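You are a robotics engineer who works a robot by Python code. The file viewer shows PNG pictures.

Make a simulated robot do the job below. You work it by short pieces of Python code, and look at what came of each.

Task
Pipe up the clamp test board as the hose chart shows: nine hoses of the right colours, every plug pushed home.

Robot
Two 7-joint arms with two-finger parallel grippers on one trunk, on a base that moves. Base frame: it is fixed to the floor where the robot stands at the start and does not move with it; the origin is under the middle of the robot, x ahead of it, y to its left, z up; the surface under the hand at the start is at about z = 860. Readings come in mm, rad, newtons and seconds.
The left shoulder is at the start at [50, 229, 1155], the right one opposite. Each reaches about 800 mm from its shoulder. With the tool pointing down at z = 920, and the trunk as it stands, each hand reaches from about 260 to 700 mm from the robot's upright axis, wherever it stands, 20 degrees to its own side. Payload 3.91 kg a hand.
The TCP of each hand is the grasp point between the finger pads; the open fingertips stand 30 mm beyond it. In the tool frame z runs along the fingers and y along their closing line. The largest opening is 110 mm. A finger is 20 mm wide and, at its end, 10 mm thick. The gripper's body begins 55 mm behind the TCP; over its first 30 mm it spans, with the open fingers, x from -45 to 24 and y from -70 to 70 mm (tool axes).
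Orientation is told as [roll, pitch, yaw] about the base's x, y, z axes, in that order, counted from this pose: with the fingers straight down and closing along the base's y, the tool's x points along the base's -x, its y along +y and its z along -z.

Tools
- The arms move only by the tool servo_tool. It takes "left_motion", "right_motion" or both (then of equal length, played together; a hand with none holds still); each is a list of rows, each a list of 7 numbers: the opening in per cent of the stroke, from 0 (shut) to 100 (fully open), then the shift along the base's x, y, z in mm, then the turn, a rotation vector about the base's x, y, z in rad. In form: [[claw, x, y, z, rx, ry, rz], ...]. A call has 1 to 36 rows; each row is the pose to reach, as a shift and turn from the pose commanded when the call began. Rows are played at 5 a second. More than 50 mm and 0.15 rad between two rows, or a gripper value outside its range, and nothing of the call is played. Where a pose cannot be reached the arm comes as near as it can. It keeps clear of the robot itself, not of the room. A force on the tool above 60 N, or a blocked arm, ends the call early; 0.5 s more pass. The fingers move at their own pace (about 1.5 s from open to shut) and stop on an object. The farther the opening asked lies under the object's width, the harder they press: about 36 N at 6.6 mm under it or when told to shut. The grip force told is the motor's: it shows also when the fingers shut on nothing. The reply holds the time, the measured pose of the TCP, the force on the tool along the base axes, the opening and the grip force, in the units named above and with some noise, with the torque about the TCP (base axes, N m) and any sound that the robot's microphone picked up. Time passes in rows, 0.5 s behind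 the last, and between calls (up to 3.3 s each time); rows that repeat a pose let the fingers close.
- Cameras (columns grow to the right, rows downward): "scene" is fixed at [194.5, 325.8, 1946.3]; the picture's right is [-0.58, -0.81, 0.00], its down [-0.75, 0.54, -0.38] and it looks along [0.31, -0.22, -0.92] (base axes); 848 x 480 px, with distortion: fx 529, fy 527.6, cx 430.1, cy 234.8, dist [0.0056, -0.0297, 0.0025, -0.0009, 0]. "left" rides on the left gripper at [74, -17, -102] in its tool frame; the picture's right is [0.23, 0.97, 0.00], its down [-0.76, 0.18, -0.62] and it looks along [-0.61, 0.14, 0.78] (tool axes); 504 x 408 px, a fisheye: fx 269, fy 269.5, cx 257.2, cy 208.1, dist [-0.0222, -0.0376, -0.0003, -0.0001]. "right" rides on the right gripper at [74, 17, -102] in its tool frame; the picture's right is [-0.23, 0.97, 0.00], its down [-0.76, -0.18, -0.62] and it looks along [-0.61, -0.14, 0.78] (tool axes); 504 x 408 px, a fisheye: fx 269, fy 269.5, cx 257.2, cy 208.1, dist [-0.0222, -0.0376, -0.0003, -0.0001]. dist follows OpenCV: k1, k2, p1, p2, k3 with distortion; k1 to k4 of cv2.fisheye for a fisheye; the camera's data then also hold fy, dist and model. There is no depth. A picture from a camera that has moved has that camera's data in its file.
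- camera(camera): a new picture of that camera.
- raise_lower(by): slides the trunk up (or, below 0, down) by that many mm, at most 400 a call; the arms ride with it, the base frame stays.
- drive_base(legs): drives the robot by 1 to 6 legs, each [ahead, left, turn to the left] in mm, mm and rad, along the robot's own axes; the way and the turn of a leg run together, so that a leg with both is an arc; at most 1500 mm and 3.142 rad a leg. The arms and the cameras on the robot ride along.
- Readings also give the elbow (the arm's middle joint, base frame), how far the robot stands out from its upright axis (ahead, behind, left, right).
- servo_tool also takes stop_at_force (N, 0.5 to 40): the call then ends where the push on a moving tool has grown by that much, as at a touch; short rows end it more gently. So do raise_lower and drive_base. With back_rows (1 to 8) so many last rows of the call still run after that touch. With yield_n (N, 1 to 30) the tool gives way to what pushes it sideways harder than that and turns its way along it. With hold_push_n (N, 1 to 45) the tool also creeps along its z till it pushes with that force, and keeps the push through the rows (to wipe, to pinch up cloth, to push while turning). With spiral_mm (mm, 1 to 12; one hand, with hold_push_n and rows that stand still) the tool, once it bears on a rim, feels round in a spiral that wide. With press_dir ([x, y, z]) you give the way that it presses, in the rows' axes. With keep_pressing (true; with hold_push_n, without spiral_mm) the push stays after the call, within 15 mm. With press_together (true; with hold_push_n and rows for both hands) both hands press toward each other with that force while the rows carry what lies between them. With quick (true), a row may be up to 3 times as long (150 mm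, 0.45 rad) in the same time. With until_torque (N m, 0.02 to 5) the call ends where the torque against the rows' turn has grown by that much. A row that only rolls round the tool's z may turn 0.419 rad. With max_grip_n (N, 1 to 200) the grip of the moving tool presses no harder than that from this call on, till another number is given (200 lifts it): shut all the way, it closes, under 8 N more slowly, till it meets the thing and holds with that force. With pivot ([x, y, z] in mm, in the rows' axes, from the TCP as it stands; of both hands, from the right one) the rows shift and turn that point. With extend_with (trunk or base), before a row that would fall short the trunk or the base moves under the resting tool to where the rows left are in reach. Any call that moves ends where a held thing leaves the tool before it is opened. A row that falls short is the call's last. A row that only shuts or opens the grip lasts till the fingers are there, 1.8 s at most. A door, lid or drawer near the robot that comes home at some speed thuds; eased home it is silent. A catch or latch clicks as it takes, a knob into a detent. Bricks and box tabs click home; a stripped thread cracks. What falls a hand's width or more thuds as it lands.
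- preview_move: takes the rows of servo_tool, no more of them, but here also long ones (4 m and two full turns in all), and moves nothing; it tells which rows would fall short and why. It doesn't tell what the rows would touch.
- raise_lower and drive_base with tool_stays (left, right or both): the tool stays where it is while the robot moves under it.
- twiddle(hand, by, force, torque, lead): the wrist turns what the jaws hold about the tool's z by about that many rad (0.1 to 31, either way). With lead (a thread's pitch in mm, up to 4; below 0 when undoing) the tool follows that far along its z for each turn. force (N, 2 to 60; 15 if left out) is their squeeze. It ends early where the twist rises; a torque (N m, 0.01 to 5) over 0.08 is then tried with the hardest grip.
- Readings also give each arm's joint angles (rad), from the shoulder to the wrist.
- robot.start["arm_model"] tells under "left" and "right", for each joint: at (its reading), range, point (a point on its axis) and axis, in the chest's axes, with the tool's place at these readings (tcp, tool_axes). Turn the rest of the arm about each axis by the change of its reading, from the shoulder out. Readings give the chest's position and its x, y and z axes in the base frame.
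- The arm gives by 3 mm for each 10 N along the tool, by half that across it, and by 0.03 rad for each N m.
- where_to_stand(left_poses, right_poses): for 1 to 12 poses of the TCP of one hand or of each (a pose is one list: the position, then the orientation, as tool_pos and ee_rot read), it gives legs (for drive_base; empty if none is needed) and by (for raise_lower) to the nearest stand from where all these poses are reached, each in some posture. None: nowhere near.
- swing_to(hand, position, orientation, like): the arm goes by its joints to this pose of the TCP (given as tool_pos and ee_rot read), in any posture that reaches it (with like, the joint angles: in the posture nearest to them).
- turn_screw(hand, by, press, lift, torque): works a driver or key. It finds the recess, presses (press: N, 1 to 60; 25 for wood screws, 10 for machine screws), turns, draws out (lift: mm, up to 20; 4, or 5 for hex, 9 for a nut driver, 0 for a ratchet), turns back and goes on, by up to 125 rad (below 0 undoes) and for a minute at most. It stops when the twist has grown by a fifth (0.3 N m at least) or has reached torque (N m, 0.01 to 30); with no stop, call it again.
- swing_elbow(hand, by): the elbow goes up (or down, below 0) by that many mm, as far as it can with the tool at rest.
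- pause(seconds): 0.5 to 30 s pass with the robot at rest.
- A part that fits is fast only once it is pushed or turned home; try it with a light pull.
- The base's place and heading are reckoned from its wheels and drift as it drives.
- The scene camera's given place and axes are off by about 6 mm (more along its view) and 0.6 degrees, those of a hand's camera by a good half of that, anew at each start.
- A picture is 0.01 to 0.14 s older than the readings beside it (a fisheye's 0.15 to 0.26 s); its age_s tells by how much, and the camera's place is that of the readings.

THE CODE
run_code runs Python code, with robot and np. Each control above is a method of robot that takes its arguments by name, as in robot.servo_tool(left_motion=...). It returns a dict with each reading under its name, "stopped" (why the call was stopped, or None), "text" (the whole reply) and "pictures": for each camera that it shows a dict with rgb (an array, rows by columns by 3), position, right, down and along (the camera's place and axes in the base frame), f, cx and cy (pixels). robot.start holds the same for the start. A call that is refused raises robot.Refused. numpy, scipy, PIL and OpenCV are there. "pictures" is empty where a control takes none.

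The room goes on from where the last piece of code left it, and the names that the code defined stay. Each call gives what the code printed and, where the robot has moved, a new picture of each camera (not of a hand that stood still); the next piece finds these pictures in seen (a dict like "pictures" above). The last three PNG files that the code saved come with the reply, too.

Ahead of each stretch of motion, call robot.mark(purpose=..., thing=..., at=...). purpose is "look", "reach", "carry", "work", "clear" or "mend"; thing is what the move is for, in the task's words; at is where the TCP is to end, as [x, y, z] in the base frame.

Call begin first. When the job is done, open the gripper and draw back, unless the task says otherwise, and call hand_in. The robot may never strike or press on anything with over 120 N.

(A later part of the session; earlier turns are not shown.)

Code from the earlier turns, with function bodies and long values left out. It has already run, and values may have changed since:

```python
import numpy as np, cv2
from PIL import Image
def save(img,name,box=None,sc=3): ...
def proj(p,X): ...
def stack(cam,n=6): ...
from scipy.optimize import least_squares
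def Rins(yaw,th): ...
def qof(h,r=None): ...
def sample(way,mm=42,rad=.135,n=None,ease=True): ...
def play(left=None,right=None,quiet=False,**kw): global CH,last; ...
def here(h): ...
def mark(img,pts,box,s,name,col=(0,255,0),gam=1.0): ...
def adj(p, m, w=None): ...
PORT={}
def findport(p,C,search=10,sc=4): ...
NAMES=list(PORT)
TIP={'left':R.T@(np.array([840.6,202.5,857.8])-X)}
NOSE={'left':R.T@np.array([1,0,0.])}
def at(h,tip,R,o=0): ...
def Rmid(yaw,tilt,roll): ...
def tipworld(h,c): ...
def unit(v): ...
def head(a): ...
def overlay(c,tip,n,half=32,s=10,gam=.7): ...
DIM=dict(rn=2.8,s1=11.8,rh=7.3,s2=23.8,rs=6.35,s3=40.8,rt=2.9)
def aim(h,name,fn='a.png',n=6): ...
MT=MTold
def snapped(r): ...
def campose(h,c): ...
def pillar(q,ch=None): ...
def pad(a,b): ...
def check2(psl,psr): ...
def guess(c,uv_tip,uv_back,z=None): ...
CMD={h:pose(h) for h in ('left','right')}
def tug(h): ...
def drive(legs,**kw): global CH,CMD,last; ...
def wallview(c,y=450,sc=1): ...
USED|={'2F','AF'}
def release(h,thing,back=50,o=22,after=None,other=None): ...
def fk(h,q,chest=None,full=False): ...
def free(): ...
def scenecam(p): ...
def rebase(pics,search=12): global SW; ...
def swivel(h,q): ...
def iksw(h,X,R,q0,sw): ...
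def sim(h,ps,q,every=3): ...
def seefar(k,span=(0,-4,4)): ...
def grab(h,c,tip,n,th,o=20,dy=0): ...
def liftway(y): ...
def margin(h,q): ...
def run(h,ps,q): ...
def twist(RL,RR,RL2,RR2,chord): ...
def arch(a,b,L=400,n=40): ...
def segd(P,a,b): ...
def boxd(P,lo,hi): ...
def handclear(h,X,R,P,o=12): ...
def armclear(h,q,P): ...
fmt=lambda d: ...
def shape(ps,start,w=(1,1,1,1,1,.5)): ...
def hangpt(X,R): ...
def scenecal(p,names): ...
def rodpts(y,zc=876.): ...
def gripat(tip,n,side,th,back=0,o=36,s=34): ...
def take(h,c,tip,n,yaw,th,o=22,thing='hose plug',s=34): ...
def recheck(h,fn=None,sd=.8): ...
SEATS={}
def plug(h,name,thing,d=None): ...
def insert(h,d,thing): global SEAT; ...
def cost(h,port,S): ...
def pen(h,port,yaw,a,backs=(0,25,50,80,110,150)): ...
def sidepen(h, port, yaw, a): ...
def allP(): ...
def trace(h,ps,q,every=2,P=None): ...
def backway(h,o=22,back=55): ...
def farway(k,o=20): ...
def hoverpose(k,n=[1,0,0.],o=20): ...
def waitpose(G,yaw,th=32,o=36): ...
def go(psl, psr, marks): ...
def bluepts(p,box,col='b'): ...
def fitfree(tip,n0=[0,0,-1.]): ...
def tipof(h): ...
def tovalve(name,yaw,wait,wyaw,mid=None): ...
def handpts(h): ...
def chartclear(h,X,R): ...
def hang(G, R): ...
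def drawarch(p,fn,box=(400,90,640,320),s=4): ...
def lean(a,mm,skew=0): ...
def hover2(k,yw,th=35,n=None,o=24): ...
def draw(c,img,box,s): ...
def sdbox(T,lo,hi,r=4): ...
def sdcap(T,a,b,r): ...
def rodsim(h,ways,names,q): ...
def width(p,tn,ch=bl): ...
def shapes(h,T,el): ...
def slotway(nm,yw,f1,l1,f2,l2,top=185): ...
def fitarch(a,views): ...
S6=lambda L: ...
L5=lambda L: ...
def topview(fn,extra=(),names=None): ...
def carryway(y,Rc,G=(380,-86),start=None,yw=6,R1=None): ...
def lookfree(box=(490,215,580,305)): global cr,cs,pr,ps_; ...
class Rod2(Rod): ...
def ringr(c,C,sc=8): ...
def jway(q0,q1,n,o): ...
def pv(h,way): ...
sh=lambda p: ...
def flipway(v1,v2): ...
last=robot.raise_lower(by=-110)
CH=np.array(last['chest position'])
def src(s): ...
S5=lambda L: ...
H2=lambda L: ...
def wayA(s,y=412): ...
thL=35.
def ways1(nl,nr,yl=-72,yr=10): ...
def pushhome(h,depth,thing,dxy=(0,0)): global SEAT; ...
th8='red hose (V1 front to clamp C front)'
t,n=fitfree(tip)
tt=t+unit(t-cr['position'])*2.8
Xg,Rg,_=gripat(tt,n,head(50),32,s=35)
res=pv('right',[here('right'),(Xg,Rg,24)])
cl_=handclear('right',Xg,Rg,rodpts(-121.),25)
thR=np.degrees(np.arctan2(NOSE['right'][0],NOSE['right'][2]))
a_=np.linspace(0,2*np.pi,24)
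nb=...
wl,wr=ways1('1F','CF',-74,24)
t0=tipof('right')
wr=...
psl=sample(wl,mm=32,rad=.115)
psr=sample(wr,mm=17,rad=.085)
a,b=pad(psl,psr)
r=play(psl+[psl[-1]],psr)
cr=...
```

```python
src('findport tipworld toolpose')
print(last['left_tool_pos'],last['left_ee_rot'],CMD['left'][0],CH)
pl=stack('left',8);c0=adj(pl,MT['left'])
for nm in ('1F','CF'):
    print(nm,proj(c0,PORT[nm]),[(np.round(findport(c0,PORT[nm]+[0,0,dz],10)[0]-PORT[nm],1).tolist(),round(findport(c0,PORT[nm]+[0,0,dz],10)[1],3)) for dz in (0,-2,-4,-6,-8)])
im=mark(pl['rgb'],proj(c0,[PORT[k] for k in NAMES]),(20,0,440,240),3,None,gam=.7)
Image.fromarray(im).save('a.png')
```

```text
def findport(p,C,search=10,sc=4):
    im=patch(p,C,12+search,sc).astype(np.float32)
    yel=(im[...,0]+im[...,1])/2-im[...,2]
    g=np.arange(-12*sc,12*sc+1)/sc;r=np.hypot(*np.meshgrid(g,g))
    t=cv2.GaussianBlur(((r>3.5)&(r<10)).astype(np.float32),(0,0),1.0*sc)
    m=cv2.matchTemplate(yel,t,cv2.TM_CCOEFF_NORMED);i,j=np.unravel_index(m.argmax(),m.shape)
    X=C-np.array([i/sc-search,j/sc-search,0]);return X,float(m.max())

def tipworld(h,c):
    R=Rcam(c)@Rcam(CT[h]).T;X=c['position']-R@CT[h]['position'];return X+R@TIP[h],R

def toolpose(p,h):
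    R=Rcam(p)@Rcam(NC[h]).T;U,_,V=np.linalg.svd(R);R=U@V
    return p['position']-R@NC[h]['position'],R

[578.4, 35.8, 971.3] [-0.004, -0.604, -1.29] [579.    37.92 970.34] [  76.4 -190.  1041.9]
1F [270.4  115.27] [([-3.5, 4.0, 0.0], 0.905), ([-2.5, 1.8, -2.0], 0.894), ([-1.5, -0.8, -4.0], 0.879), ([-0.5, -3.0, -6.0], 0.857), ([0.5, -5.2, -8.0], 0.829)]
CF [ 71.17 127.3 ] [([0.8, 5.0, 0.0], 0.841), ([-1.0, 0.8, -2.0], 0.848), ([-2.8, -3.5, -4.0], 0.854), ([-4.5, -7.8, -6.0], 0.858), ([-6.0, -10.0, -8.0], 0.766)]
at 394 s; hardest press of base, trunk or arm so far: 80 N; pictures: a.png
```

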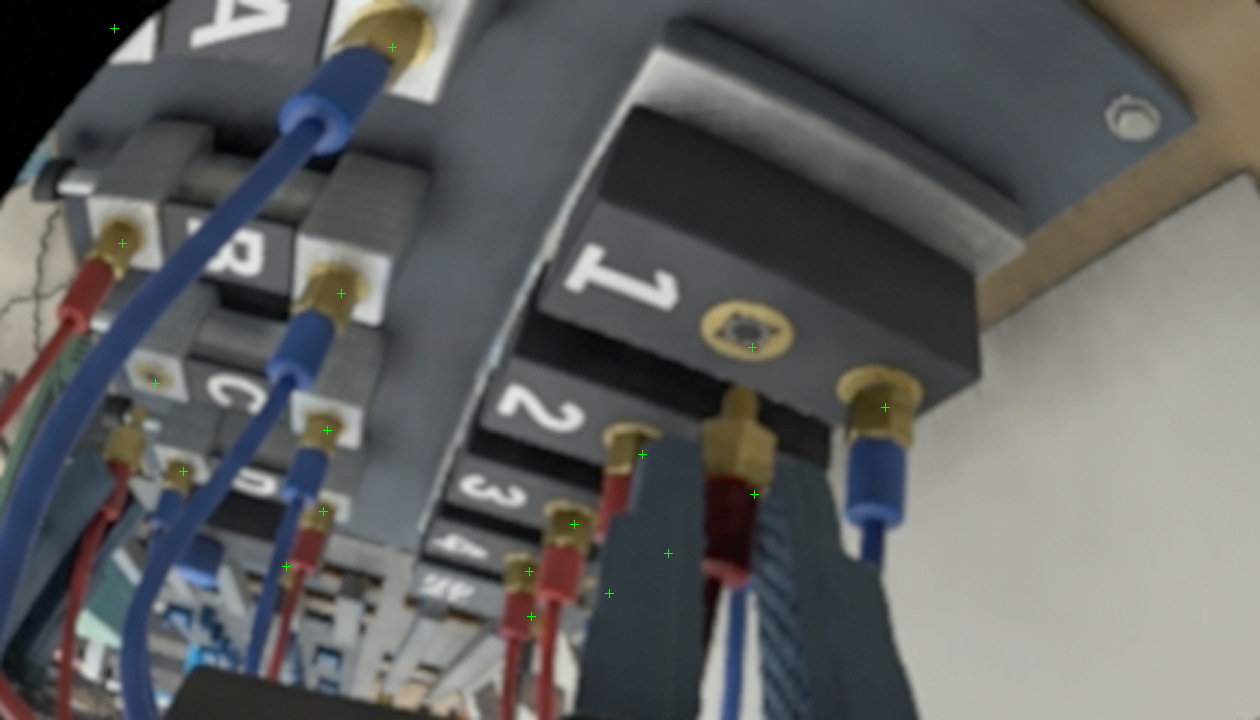

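```python
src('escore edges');print(DIM)
uv1=proj(c0,findport(c0,PORT['1F'],10)[0]);uvC=proj(c0,findport(c0,PORT['CF']+[0,0,-3],10)[0]);print(uv1,uvC)
obs=np.array([uv1,uvC]);Xs=np.array([PORT['1F'],PORT['CF']])
sol=least_squares(lambda w:np.r_[((proj(adj(pl,MT['left'],w),Xs)-obs)/.3).ravel(),w/([2.5]*3+[.004]*3)],np.zeros(6),x_scale=[1,1,1,.002,.002,.002])
w0=sol.x;print(w0*[1,1,1,1e3,1e3,1e3],sol.fun[:4]);c1=adj(pl,MT['left'],w0)
print('port-tip',PORT['1F']-tipworld('left',c1)[0])
dn=np.array([0,0,-1.])
Image.fromarray(np.vstack([np.hstack([overlay(c1,PORT[k]+[0,0,-12],dn,36,6) for k in row]) for row in (('1R','AR','BR'),('BF','CR','3F'))])).save('a.png')
```

```text
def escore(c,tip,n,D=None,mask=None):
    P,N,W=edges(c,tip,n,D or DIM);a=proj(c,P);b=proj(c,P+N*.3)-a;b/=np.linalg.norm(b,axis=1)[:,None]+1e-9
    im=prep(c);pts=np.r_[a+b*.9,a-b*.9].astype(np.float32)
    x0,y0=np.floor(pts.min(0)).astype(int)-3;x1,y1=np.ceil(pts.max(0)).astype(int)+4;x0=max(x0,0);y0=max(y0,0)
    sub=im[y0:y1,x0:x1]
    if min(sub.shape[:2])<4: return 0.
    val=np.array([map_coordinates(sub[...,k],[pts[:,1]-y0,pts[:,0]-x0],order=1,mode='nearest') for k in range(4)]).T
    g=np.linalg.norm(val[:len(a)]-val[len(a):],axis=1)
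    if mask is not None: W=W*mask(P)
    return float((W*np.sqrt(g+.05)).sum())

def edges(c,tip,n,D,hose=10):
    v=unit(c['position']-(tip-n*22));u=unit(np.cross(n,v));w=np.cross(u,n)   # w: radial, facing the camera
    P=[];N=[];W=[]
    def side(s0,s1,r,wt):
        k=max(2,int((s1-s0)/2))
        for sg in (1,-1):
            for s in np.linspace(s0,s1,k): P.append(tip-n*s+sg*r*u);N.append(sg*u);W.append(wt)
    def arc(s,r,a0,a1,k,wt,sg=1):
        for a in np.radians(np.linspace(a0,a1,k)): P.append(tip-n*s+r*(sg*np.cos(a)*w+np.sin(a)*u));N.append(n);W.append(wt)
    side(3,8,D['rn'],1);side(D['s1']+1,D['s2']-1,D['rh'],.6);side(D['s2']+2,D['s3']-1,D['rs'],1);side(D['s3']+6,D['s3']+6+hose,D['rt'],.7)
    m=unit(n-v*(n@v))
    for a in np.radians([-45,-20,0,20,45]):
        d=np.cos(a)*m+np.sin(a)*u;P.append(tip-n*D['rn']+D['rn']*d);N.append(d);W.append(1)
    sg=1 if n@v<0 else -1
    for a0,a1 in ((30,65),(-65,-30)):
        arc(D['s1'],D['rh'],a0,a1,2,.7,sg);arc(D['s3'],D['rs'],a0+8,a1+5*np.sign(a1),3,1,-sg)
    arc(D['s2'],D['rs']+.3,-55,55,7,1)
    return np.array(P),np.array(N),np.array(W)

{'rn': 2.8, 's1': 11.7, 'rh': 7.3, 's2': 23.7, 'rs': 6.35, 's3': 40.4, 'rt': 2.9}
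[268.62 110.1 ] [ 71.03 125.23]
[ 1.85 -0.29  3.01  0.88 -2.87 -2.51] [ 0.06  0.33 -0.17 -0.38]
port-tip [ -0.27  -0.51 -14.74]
at 394 s; hardest press of base, trunk or arm so far: 80 N; pictures: a.png
```

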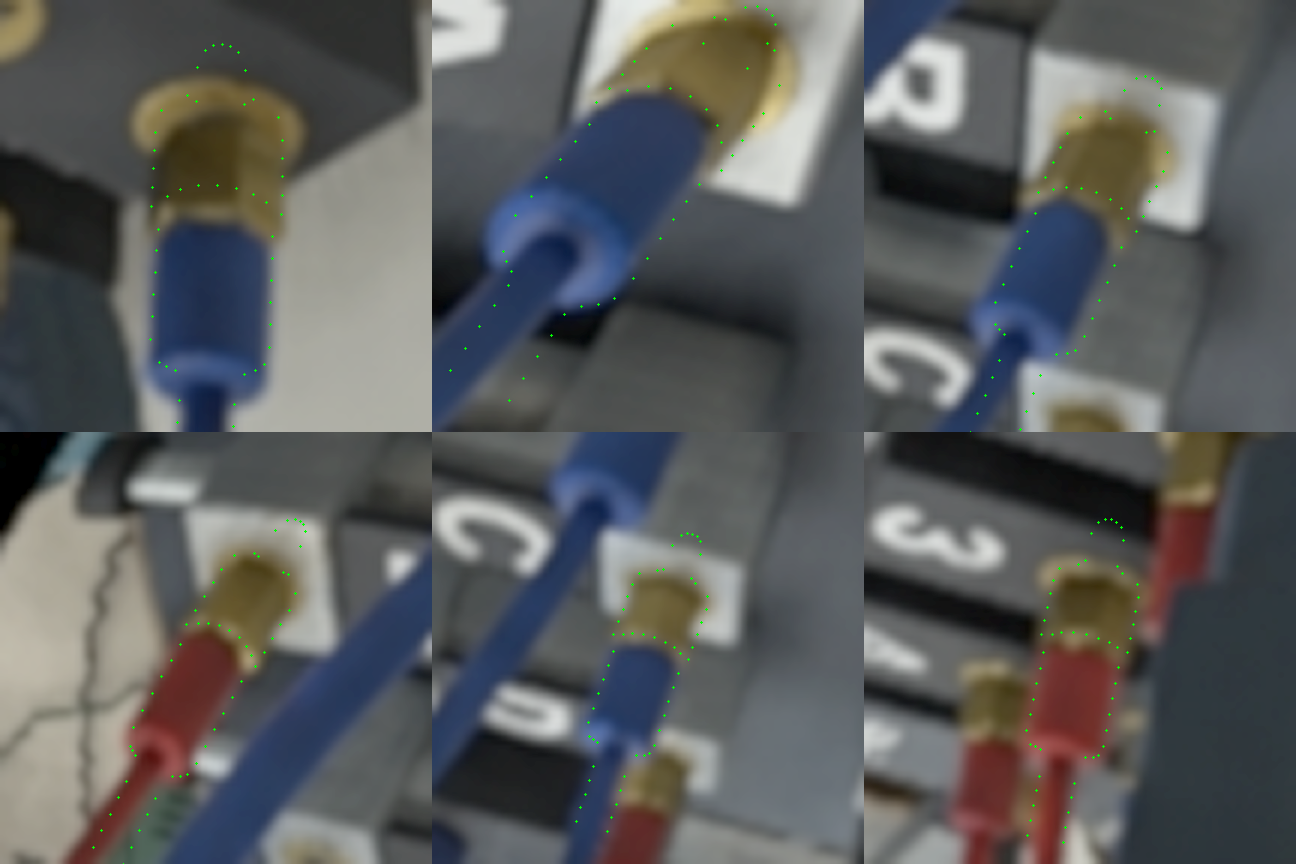

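```python
def ringview(c,k,half=26,s=9,depth=12):
    u,v=proj(c,PORT[k]+[0,0,10]).round().astype(int);H,W=c['rgb'].shape[:2]
    x0=int(np.clip(u-half,0,W-2*half));y0=int(np.clip(v-half,0,H-2*half))
    im=mark(c['rgb'],[[np.nan,np.nan]],(x0,y0,x0+2*half,y0+2*half),s,None,gam=.7)
    a=np.linspace(0,2*np.pi,36)
    for r,z,col in ((9.5,0,(0,255,0)),(6.35,23.7-depth,(255,0,255)),(6.35,40.4-depth,(255,0,255))):
        for p_ in (proj(c,PORT[k]+np.c_[r*np.cos(a),r*np.sin(a),a*0+z])-[x0,y0]+.5)*s-.5: cv2.circle(im,tuple(int(round(t)) for t in p_),1,col,-1)
    cv2.putText(im,k,(5,25),0,.8,(255,255,0),2);return im
Image.fromarray(np.vstack([np.hstack([ringview(c1,k) for k in row]) for row in (('1F','1R','AR'),('BR','2F','3F'))])).save('a.png')
```

```text
at 394 s; hardest press of base, trunk or arm so far: 80 N; pictures: a.png
```

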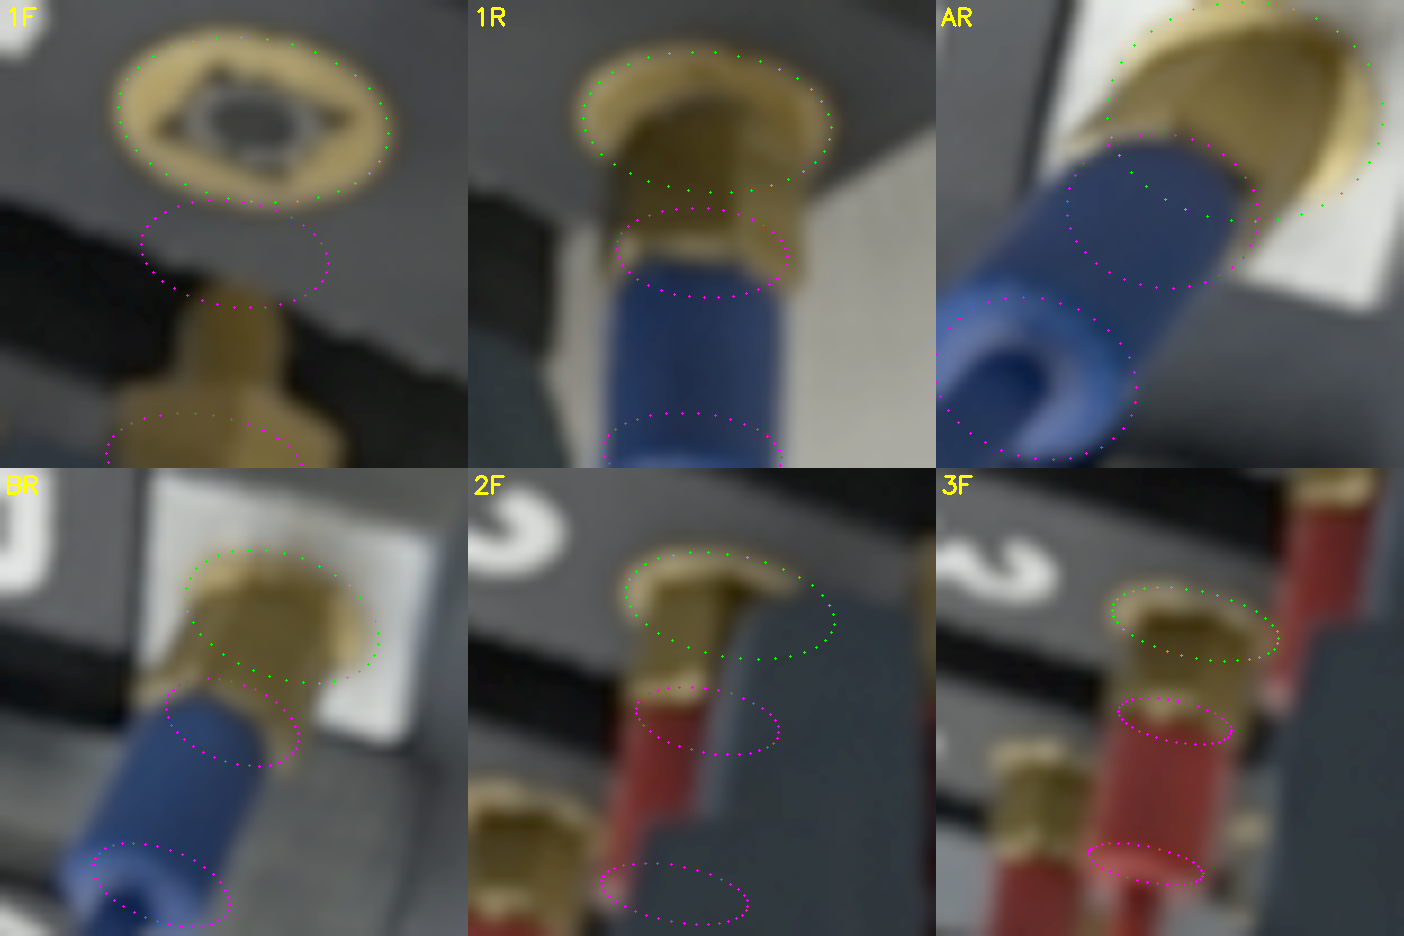

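```python
z0=last['left_tool_pos'][2]
okl=plug('left','1F',th8,np.array([-.4,-.6,-14.8]))
print('left',okl)
if okl:
    okr=plug('right','CF',th8);print('right',okr)
pl=stack('left',6);save((255*(pl['rgb']/255.)**.7).astype(np.uint8),'a.png',(200,100,350,220),8)
```

```text
depth 2.3 [-0.1  0.5  8.4] None
CHECK
left False
at 395 s; hardest press of base, trunk or arm so far: 80 N; pictures: scene, left, a.png
```

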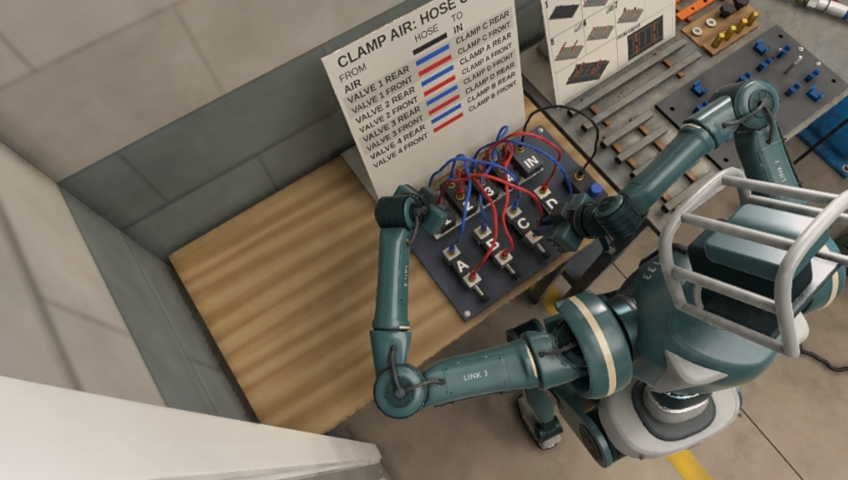

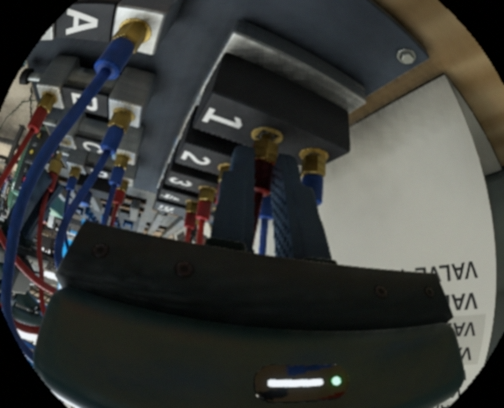

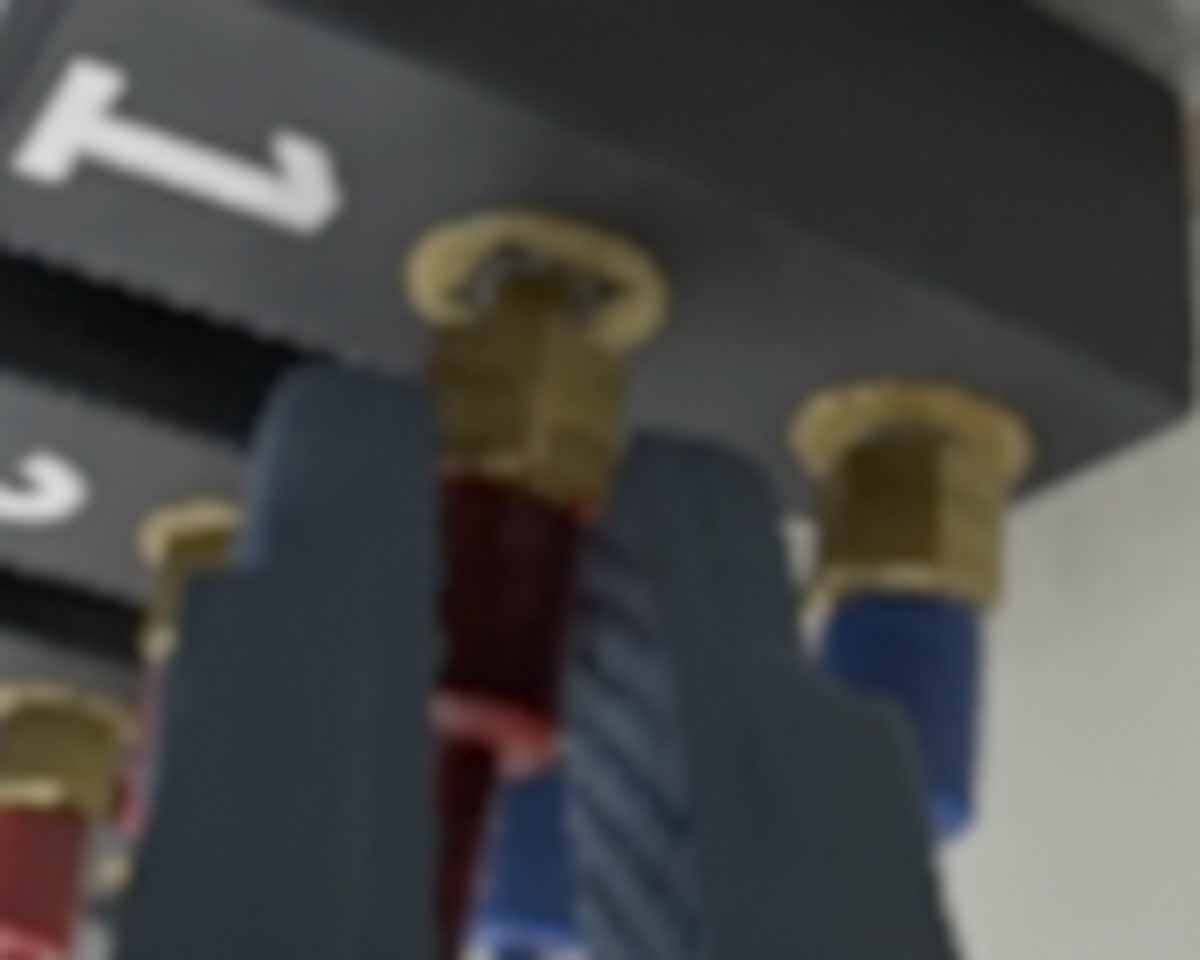

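```python
def pushfirm(h,thing,steps,dxy=(0,0),travel=9):
    global SEAT
    A,R,_=here(h);A=A+[dxy[0],dxy[1],0];z0=last[h+'_tool_pos'][2]
    robot.mark(purpose='work',thing=thing,at=list(map(float,np.array(last[h+'_tool_pos'])-[0,0,travel])))
    r=play(**{h:[(A-[0,0,z],R,0) for z in steps]})
    dz=z0-r[h+'_tool_pos'][2];print('went %.1f'%dz,'snap',snapped(r))
    f=np.array(r[h+'_ft_force']);SEAT=(np.r_[A[:2]+f[:2]*.15,r[h+'_tool_pos'][2]-1.],R);SEATS[h]=SEAT;return snapped(r)
print(last['left_tool_pos'],CMD['left'][0])
ok=pushfirm('left',th8,(2.5,6,10,14,18,21.5,21.5,21.5))
pl2=stack('left',6);save((255*(pl2['rgb']/255.)**.7).astype(np.uint8),'a.png',(200,100,350,220),8)
```

```text
[577.6, 37.4, 954.2] [578.6   37.32 948.04]
t 397.1 stopped: None
left [578.   37.9 946. ] F [-1.1, 5.1, 34.5] T [-0.56, -0.11, -0.04] w 12.2 g 35.8 q [ 1.49  1.53 -1.31  1.9  -1.13  1.23  2.46] el [ 297.  307. 1042.]
  >> left joints allow a turn about the tool's z of: [5.411, -0.524]
  >> heard: snap
  >> hardest press of base, trunk or arm so far: 80 N
  >> stops so far: 1
went 8.2 snap True
at 397 s; hardest press of base, trunk or arm so far: 80 N; pictures: scene, left, a.png
```

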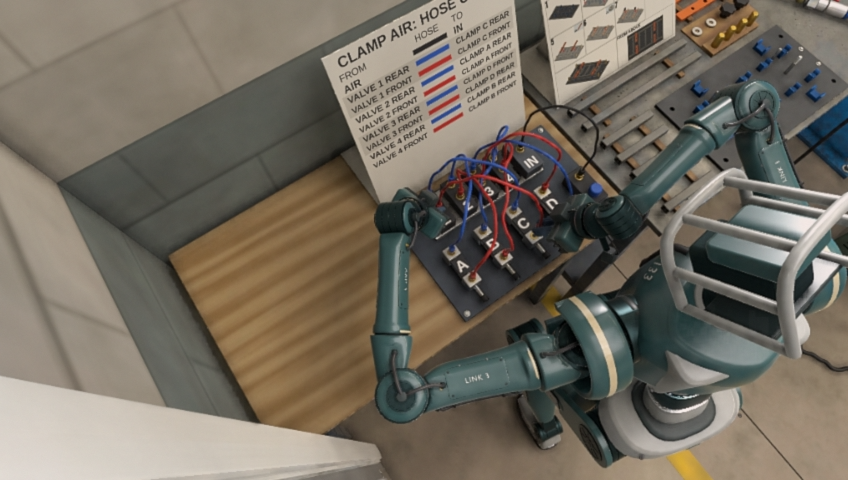

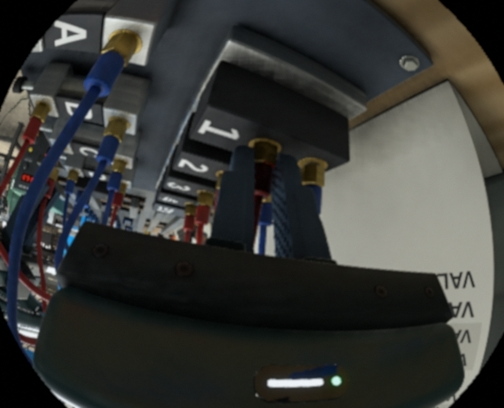

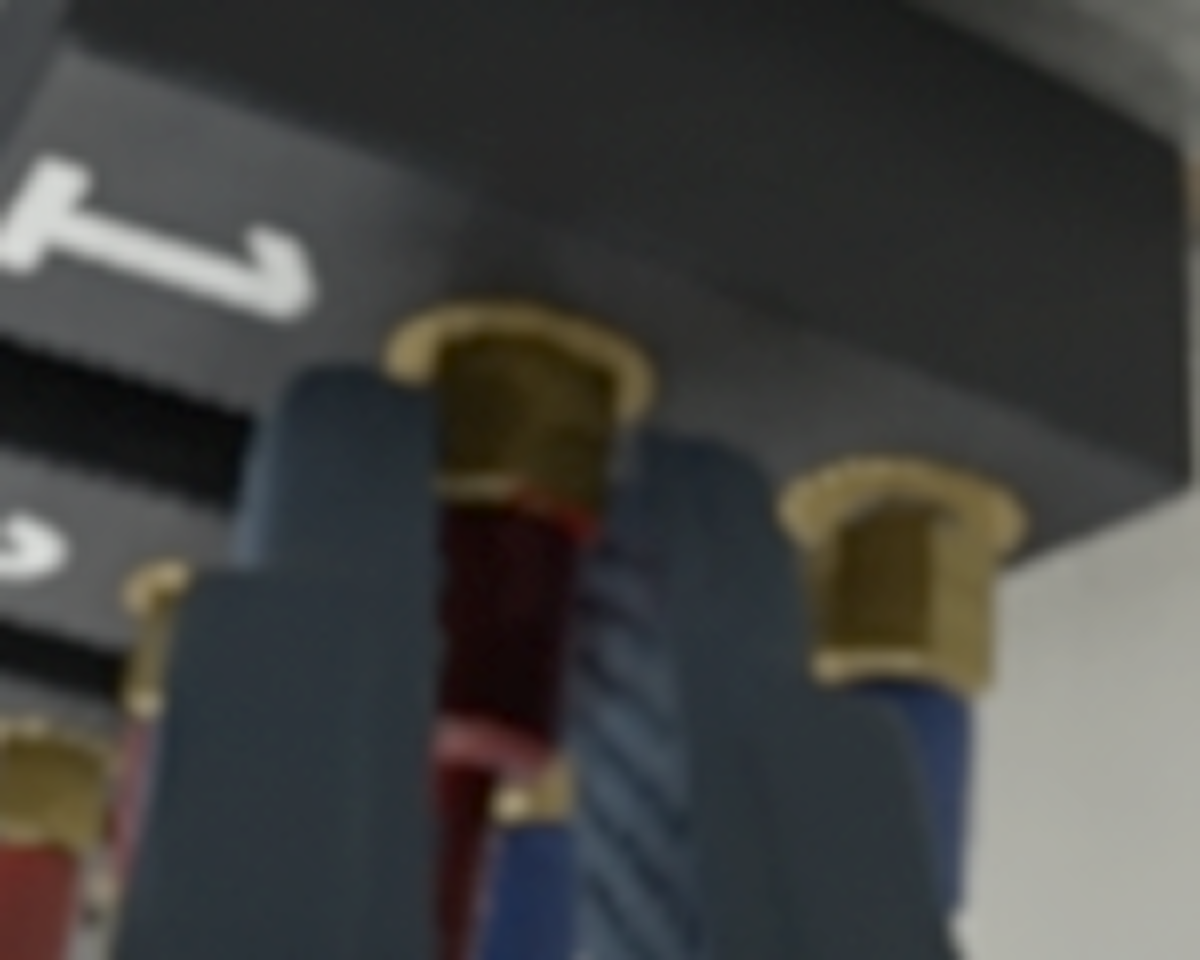

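```python
okl=tug('left')
pl3=stack('left',6);save((255*(pl3['rgb']/255.)**.7).astype(np.uint8),'a.png',(200,100,350,220),8)
if okl:
    USED.add('1F')
    okr=plug('right','CF',th8);print('right',okr)
    pr3=stack('right',6);save((255*(pr3['rgb']/255.)**.7).astype(np.uint8),'c.png',(0,90,480,290),3)
```

```text
t 398.0 stopped: None
left [578.4  36.1 947.3] F [0.4, -2.0, -9.9] T [0.09, 0.07, 0.05] w 12.2 g 35.7 q [ 1.5   1.51 -1.29  1.89 -1.15  1.29  2.5 ] el [ 304.  302. 1043.]
  >> left joints allow a turn about the tool's z of: [5.411, -0.524]
  >> hardest press of base, trunk or arm so far: 80 N
  >> stops so far: 1
pull -9.9 N
cal ['CF'] [-0.35 -0.97 -0.78 -0.72  0.78 -0.52] rms px 0.05
port-tip [  0.2    1.31 -12.32] score 0.96 model [  0.2    1.19 -12.32] nose [-0.002, -0.001, -1.0] cam-CMD [ 0.29 -0.06  1.25]
depth 3.5 [-1.2 -1.2  6.2] None
t 400.6 stopped: None
right [ 405.6 -126.   935.8] F [-3.1, -4.5, 27.0] T [0.0, -0.24, -0.02] w 11.9 g 36.5 q [ 2.05 -0.08 -1.68  2.01 -1.79  1.17 -1.61] el [ 338. -450. 1182.]
  >> right joints allow a turn about the tool's z of: [5.061, -1.396]
  >> heard: snap
  >> hardest press of base, trunk or arm so far: 80 N
  >> stops so far: 1
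depth 10.3 snap True
t 401.5 stopped: None
right [ 405.9 -124.8  937.2] F [2.0, 2.6, -8.0] T [0.09, -0.05, 0.05] w 11.9 g 36.3 q [ 2.06 -0.08 -1.68  2.   -1.75  1.15 -1.64] el [ 333. -454. 1182.]
  >> right joints allow a turn about the tool's z of: [5.061, -1.396]
  >> hardest press of base, trunk or arm so far: 80 N
  >> stops so far: 1
pull -8.0 N
right True
at 402 s; hardest press of base, trunk or arm so far: 80 N; pictures: scene, right, a.png, b.png, c.png
```

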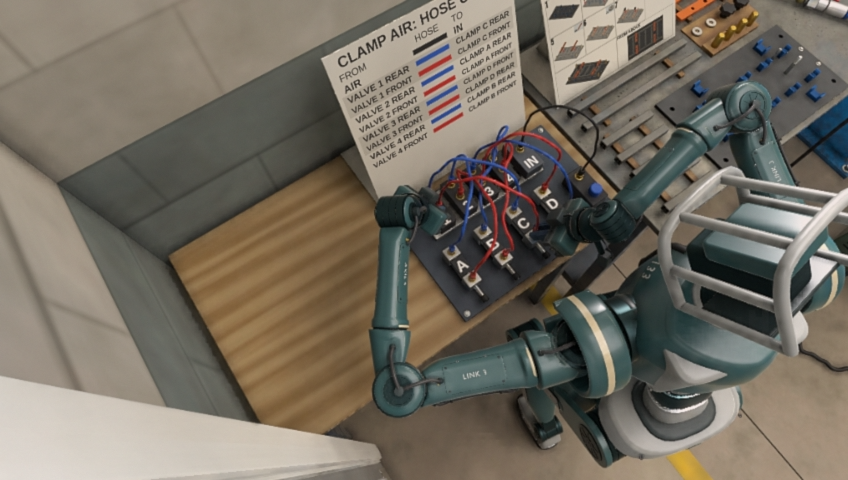

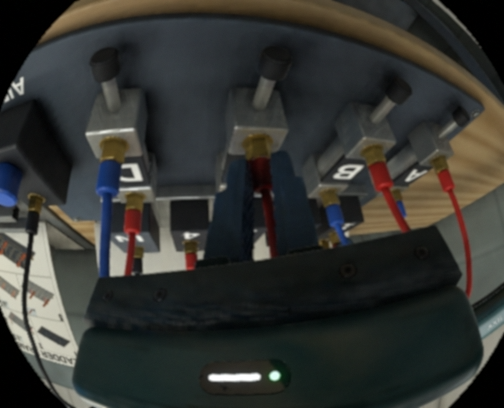

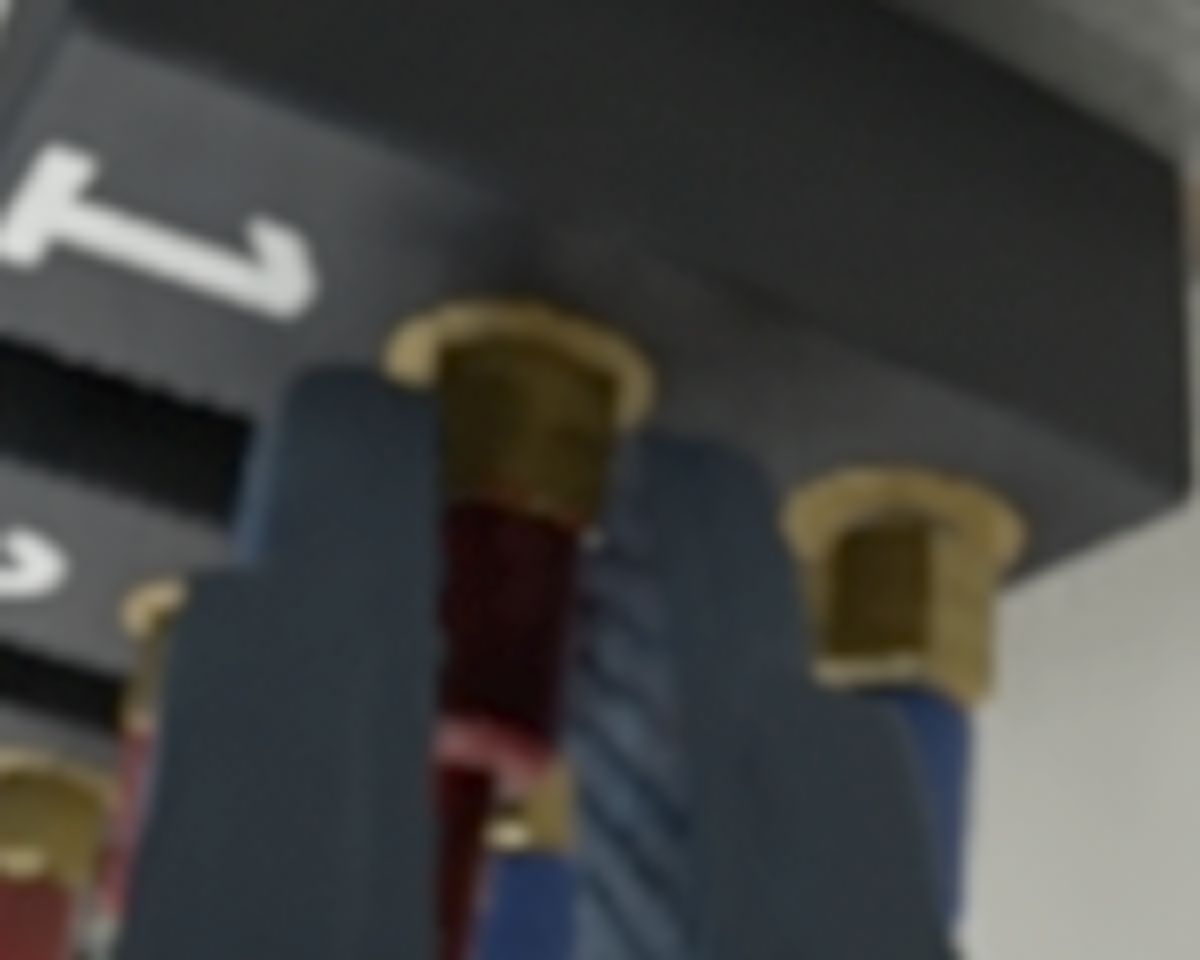

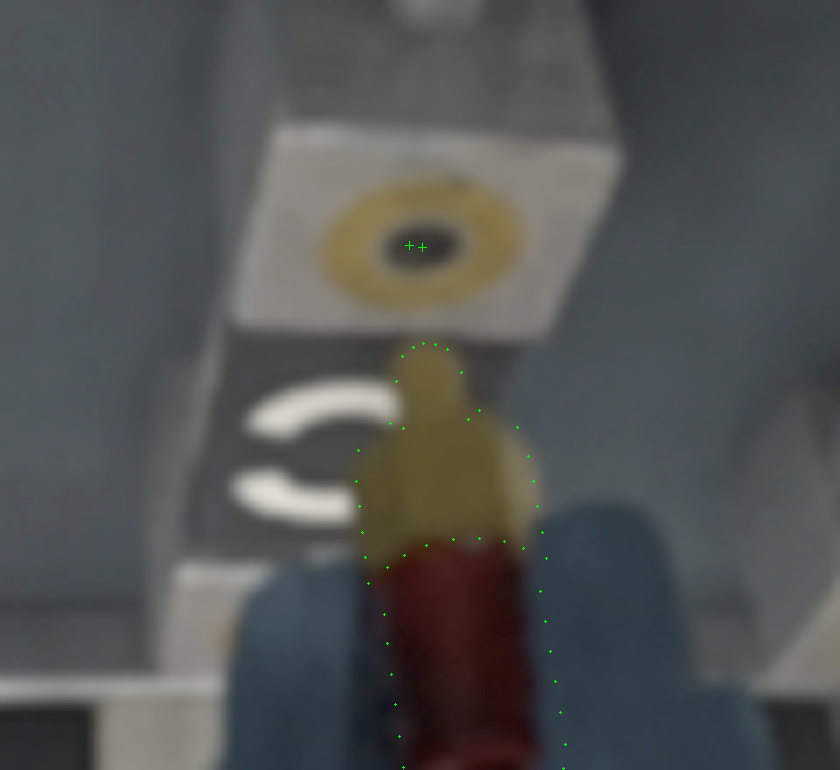

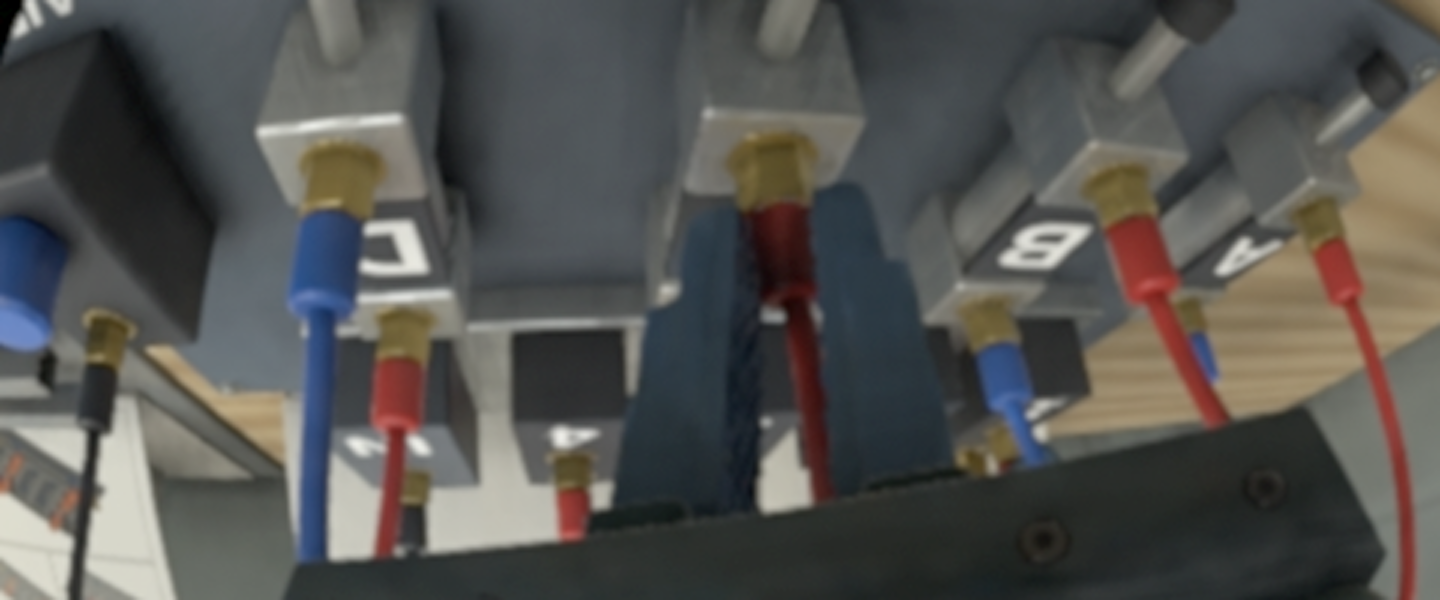

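```python
def billboard(c,k,s=9):
    P0=PORT[k];v=c['position']-P0;hd=unit([v[0],v[1],0]);u=np.cross([0,0,1.],hd);el=np.arctan2(v[2],np.hypot(v[0],v[1]))
    H=np.arange(36,-16,-1/s);U=np.arange(-16,16,1/s)
    X=P0+U[None,:,None]*u+H[:,None,None]*np.array([0,0,1.])
    uv=proj(c,X.reshape(-1,3)).reshape(len(H),len(U),2).astype(np.float32)
    im=cv2.remap(c['rgb'],uv[...,0],uv[...,1],cv2.INTER_CUBIC);im=np.ascontiguousarray((255*(im/255.)**.7).astype(np.uint8))
    for z in range(-15,36,5): cv2.line(im,(0,int((36-z)*s)),(12 if z%10 else 24,int((36-z)*s)),(0,255,0),1)
    cv2.putText(im,'%s %.0f'%(k,np.degrees(el)),(30,22),0,.7,(255,255,0),2);return im
cl3=adj(pl3,MT['left'],w0);cr3=adj(pr3,MT['right'])
Image.fromarray(np.vstack([np.hstack([billboard(cr3,k) for k in row]) for row in (('AIR','DF','DR','CF','BF'),('BR','AF','AR','4F','IN'))])).save('a.png')
Image.fromarray(np.vstack([np.hstack([billboard(c1,k) for k in ('1R','2F','3F','4F','CR')]),np.hstack([billboard(cl3,k) for k in ('1R','1F','2R','AR','BR')])])).save('b.png')
```

```text
at 402 s; hardest press of base, trunk or arm so far: 80 N; pictures: a.png, b.png
```

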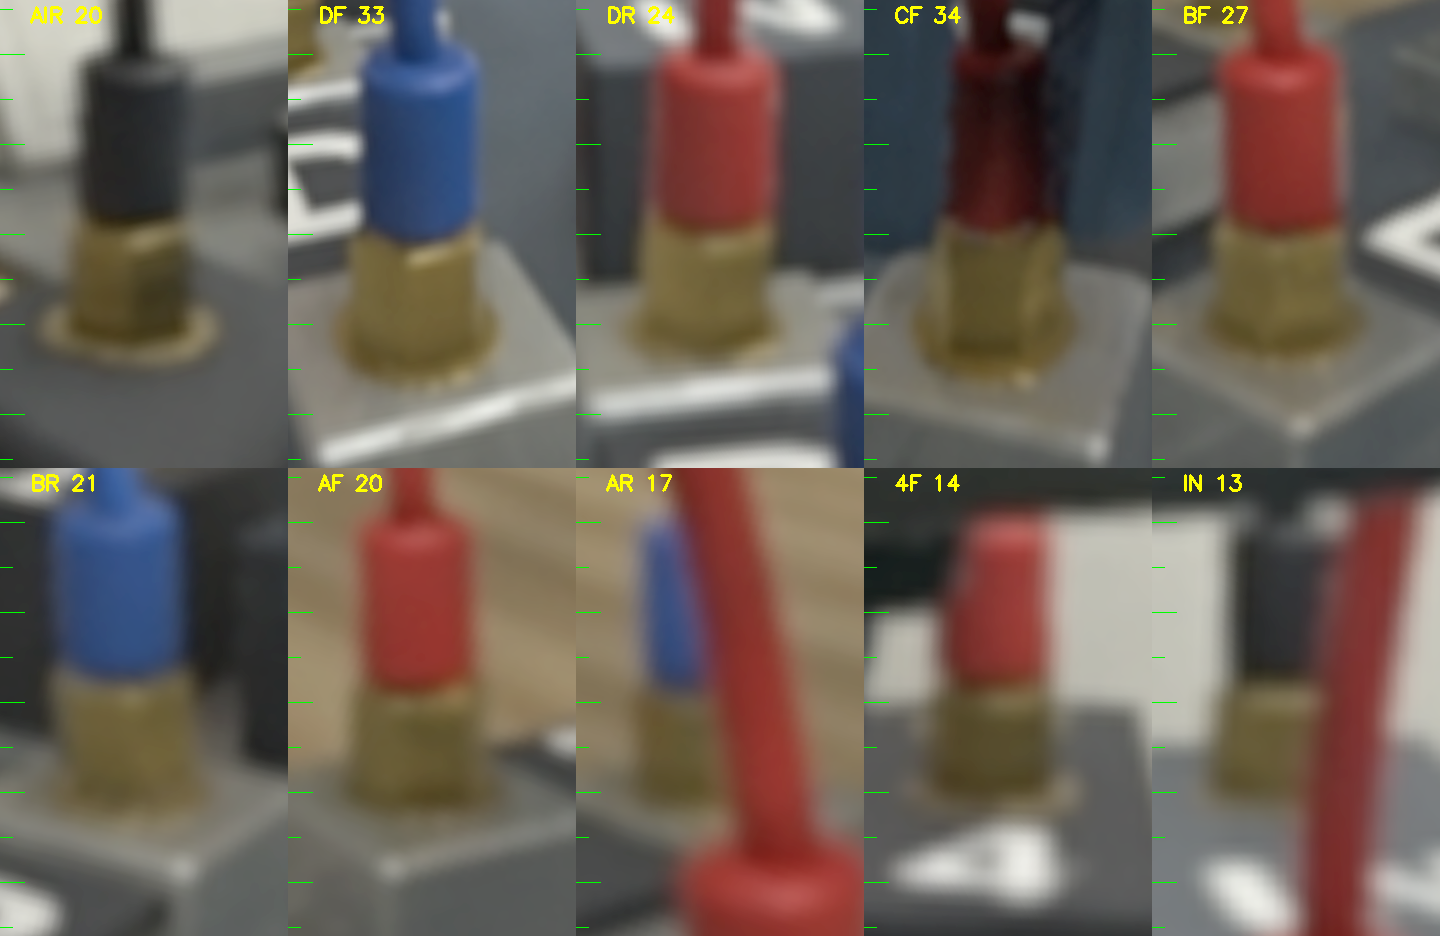

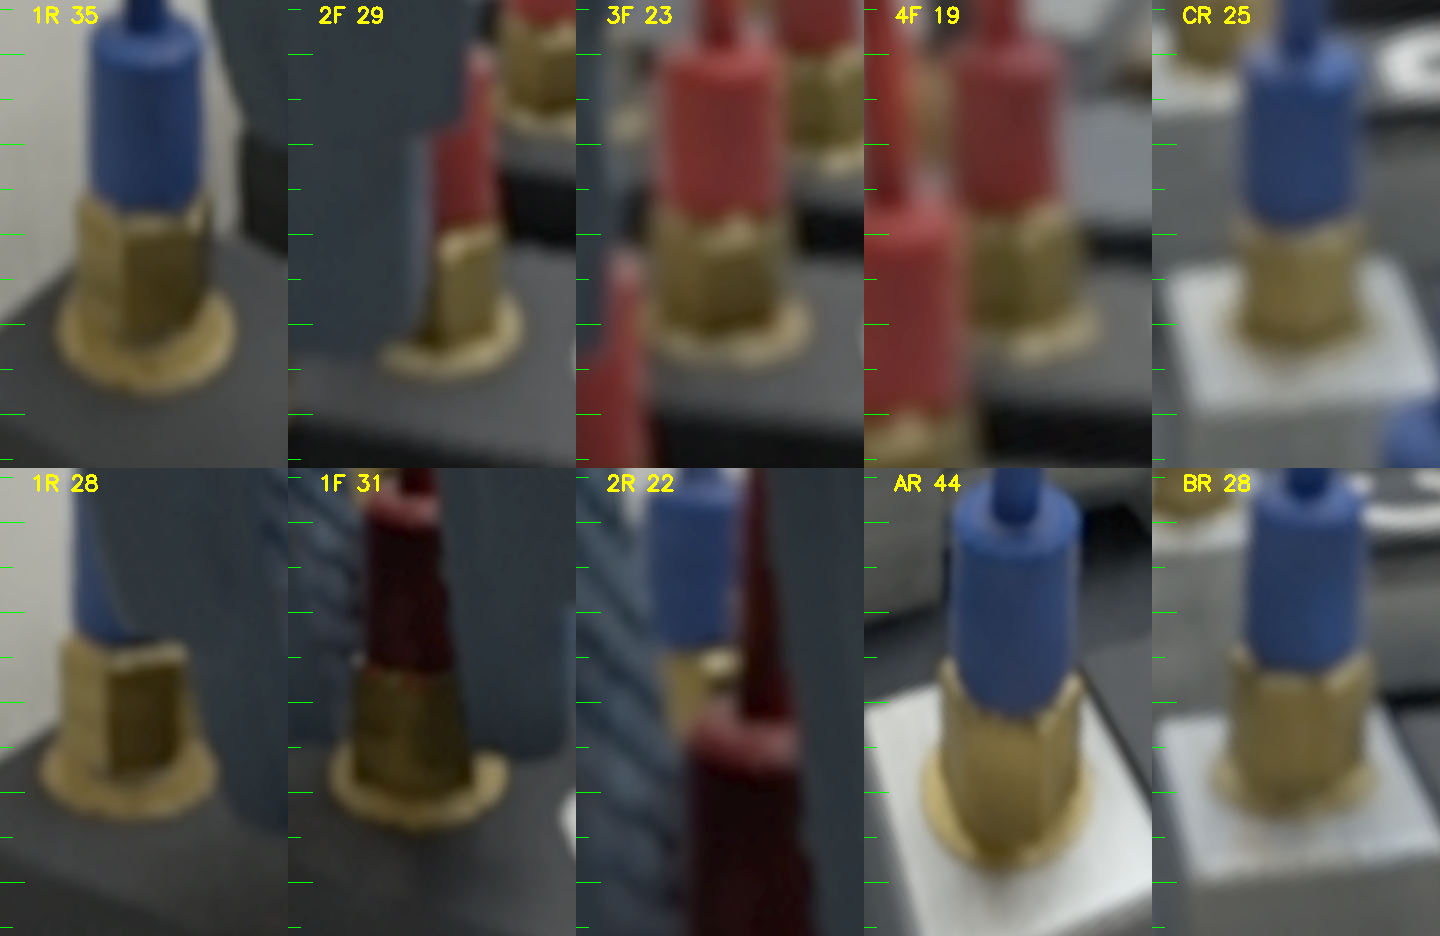

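```python
nbF=nb-PORT['1R']+PORT['1F']
R1r=Rins(-72,35);seat1R=np.array([612.63,38.25,947.6])
sF,RF=SEATS['left'];print(sF,CMD['left'][0])
for yl in (-72,-78,-84):
    R=Rins(yl,35);X=at('left',PORT['1R']+[0,0,-10],R)[0]
    print(yl,X,'open20 %.1f'%handclear('left',X,R,nbF,20)['fing'],'chart %.0f'%chartclear('left',X,R))
print('cmd tip at 1R',seat1R+R1r@TIP['left']-PORT['1R'],'at 1F',sF+RF@TIP['left']-PORT['1F'])
Rq=Rins(-78,35);tip1R=seat1R+R1r@TIP['left'];Xq=tip1R-Rq@TIP['left']+[0,-1,1]
a0=sF+[0,0,1];print(Xq)
wl=[(a0,RF,19),(a0-RF[:,2]*36,RF,19),((a0+Xq)/2-RF[:,2]*44,Rins(-76,35),20),(Xq-Rq[:,2]*36,Rq,20)]
psl=[wl[0]]*3+sample(wl,mm=18)
sR,RR=SEATS['right']
wr=[(sR+[0,0,1],RR,24),(sR-head(24)*26+[0,0,24],RR,24),(np.array([350,-148,985.]),Rins(40,32),50),(np.array([322,-170,1010.]),Rins(50,32),70)]
psr=[wr[0]]*3+sample(wr,mm=22,rad=.1)
trace('left',psl,qof('left'),2);trace('right',psr,qof('right'),2);check2(psl,psr)
```

```text
[578.44  38.09 945.  ] [578.44  38.09 949.  ]
-72 [613.42  34.5  950.34] open20 0.6 chart 49
-78 [615.35  35.01 950.34] open20 1.8 chart 48
-84 [617.33  35.31 950.34] open20 3.1 chart 41
cmd tip at 1R [ -0.79   3.75 -12.74] at 1F [ -0.56   3.17 -15.34]
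[614.57  37.76 948.6 ]
  0 [578.  38. 946.] [ 1.5   1.52 -1.3   1.9  -1.14  1.27  2.48] e0 m0.52 dq0.02 el [ 302.  306. 1045.] fing -5
  2 [578.  38. 946.] [ 1.5   1.52 -1.3   1.9  -1.14  1.27  2.48] e0 m0.52 dq0.00 el [ 302.  306. 1045.] fing -5
  4 [573.  52. 966.] [ 1.53  1.54 -1.27  1.88 -1.11  1.34  2.47] e0 m0.53 dq0.04 el [ 295.  309. 1047.] fing 9
  6 [590.  62. 983.] [ 1.56  1.49 -1.25  1.76 -1.09  1.42  2.4 ] e0 m0.58 dq0.08 el [ 311.  302. 1048.] fing 16
  8 [610.  58. 978.] [ 1.55  1.42 -1.25  1.68 -1.1   1.44  2.35] e0 m0.57 dq0.02 el [ 330.  293. 1047.] fing 15
  0 [ 407. -126.  938.] [ 2.06 -0.08 -1.68  1.99 -1.75  1.16 -1.63] e0 m0.32 dq0.00 el [ 338. -454. 1185.] fing -10
  2 [ 407. -126.  938.] [ 2.06 -0.08 -1.68  1.99 -1.75  1.16 -1.63] e0 m0.32 dq0.00 el [ 338. -454. 1185.] fing -10
  4 [ 385. -136.  959.] [ 2.11 -0.04 -1.61  2.07 -1.69  1.19 -1.61] e0 m0.37 dq0.04 el [ 328. -464. 1200.] fing 11
  6 [ 362. -143.  976.] [ 2.11  0.05 -1.55  2.15 -1.65  1.16 -1.77] e0 m0.36 dq0.09 el [ 322. -490. 1201.] fing 33
  8 [ 339. -155.  994.] [ 2.09  0.15 -1.47  2.23 -1.57  1.13 -1.96] e0 m0.29 dq0.10 el [ 315. -519. 1198.] fing 59
  10 [ 322. -170. 1010.] [ 2.09  0.23 -1.4   2.28 -1.49  1.14 -2.09] e0 m0.24 dq0.03 el [ 306. -543. 1196.] fing 82
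11 every row is in reach
at 402 s; hardest press of base, trunk or arm so far: 80 N; pictures: scene
```

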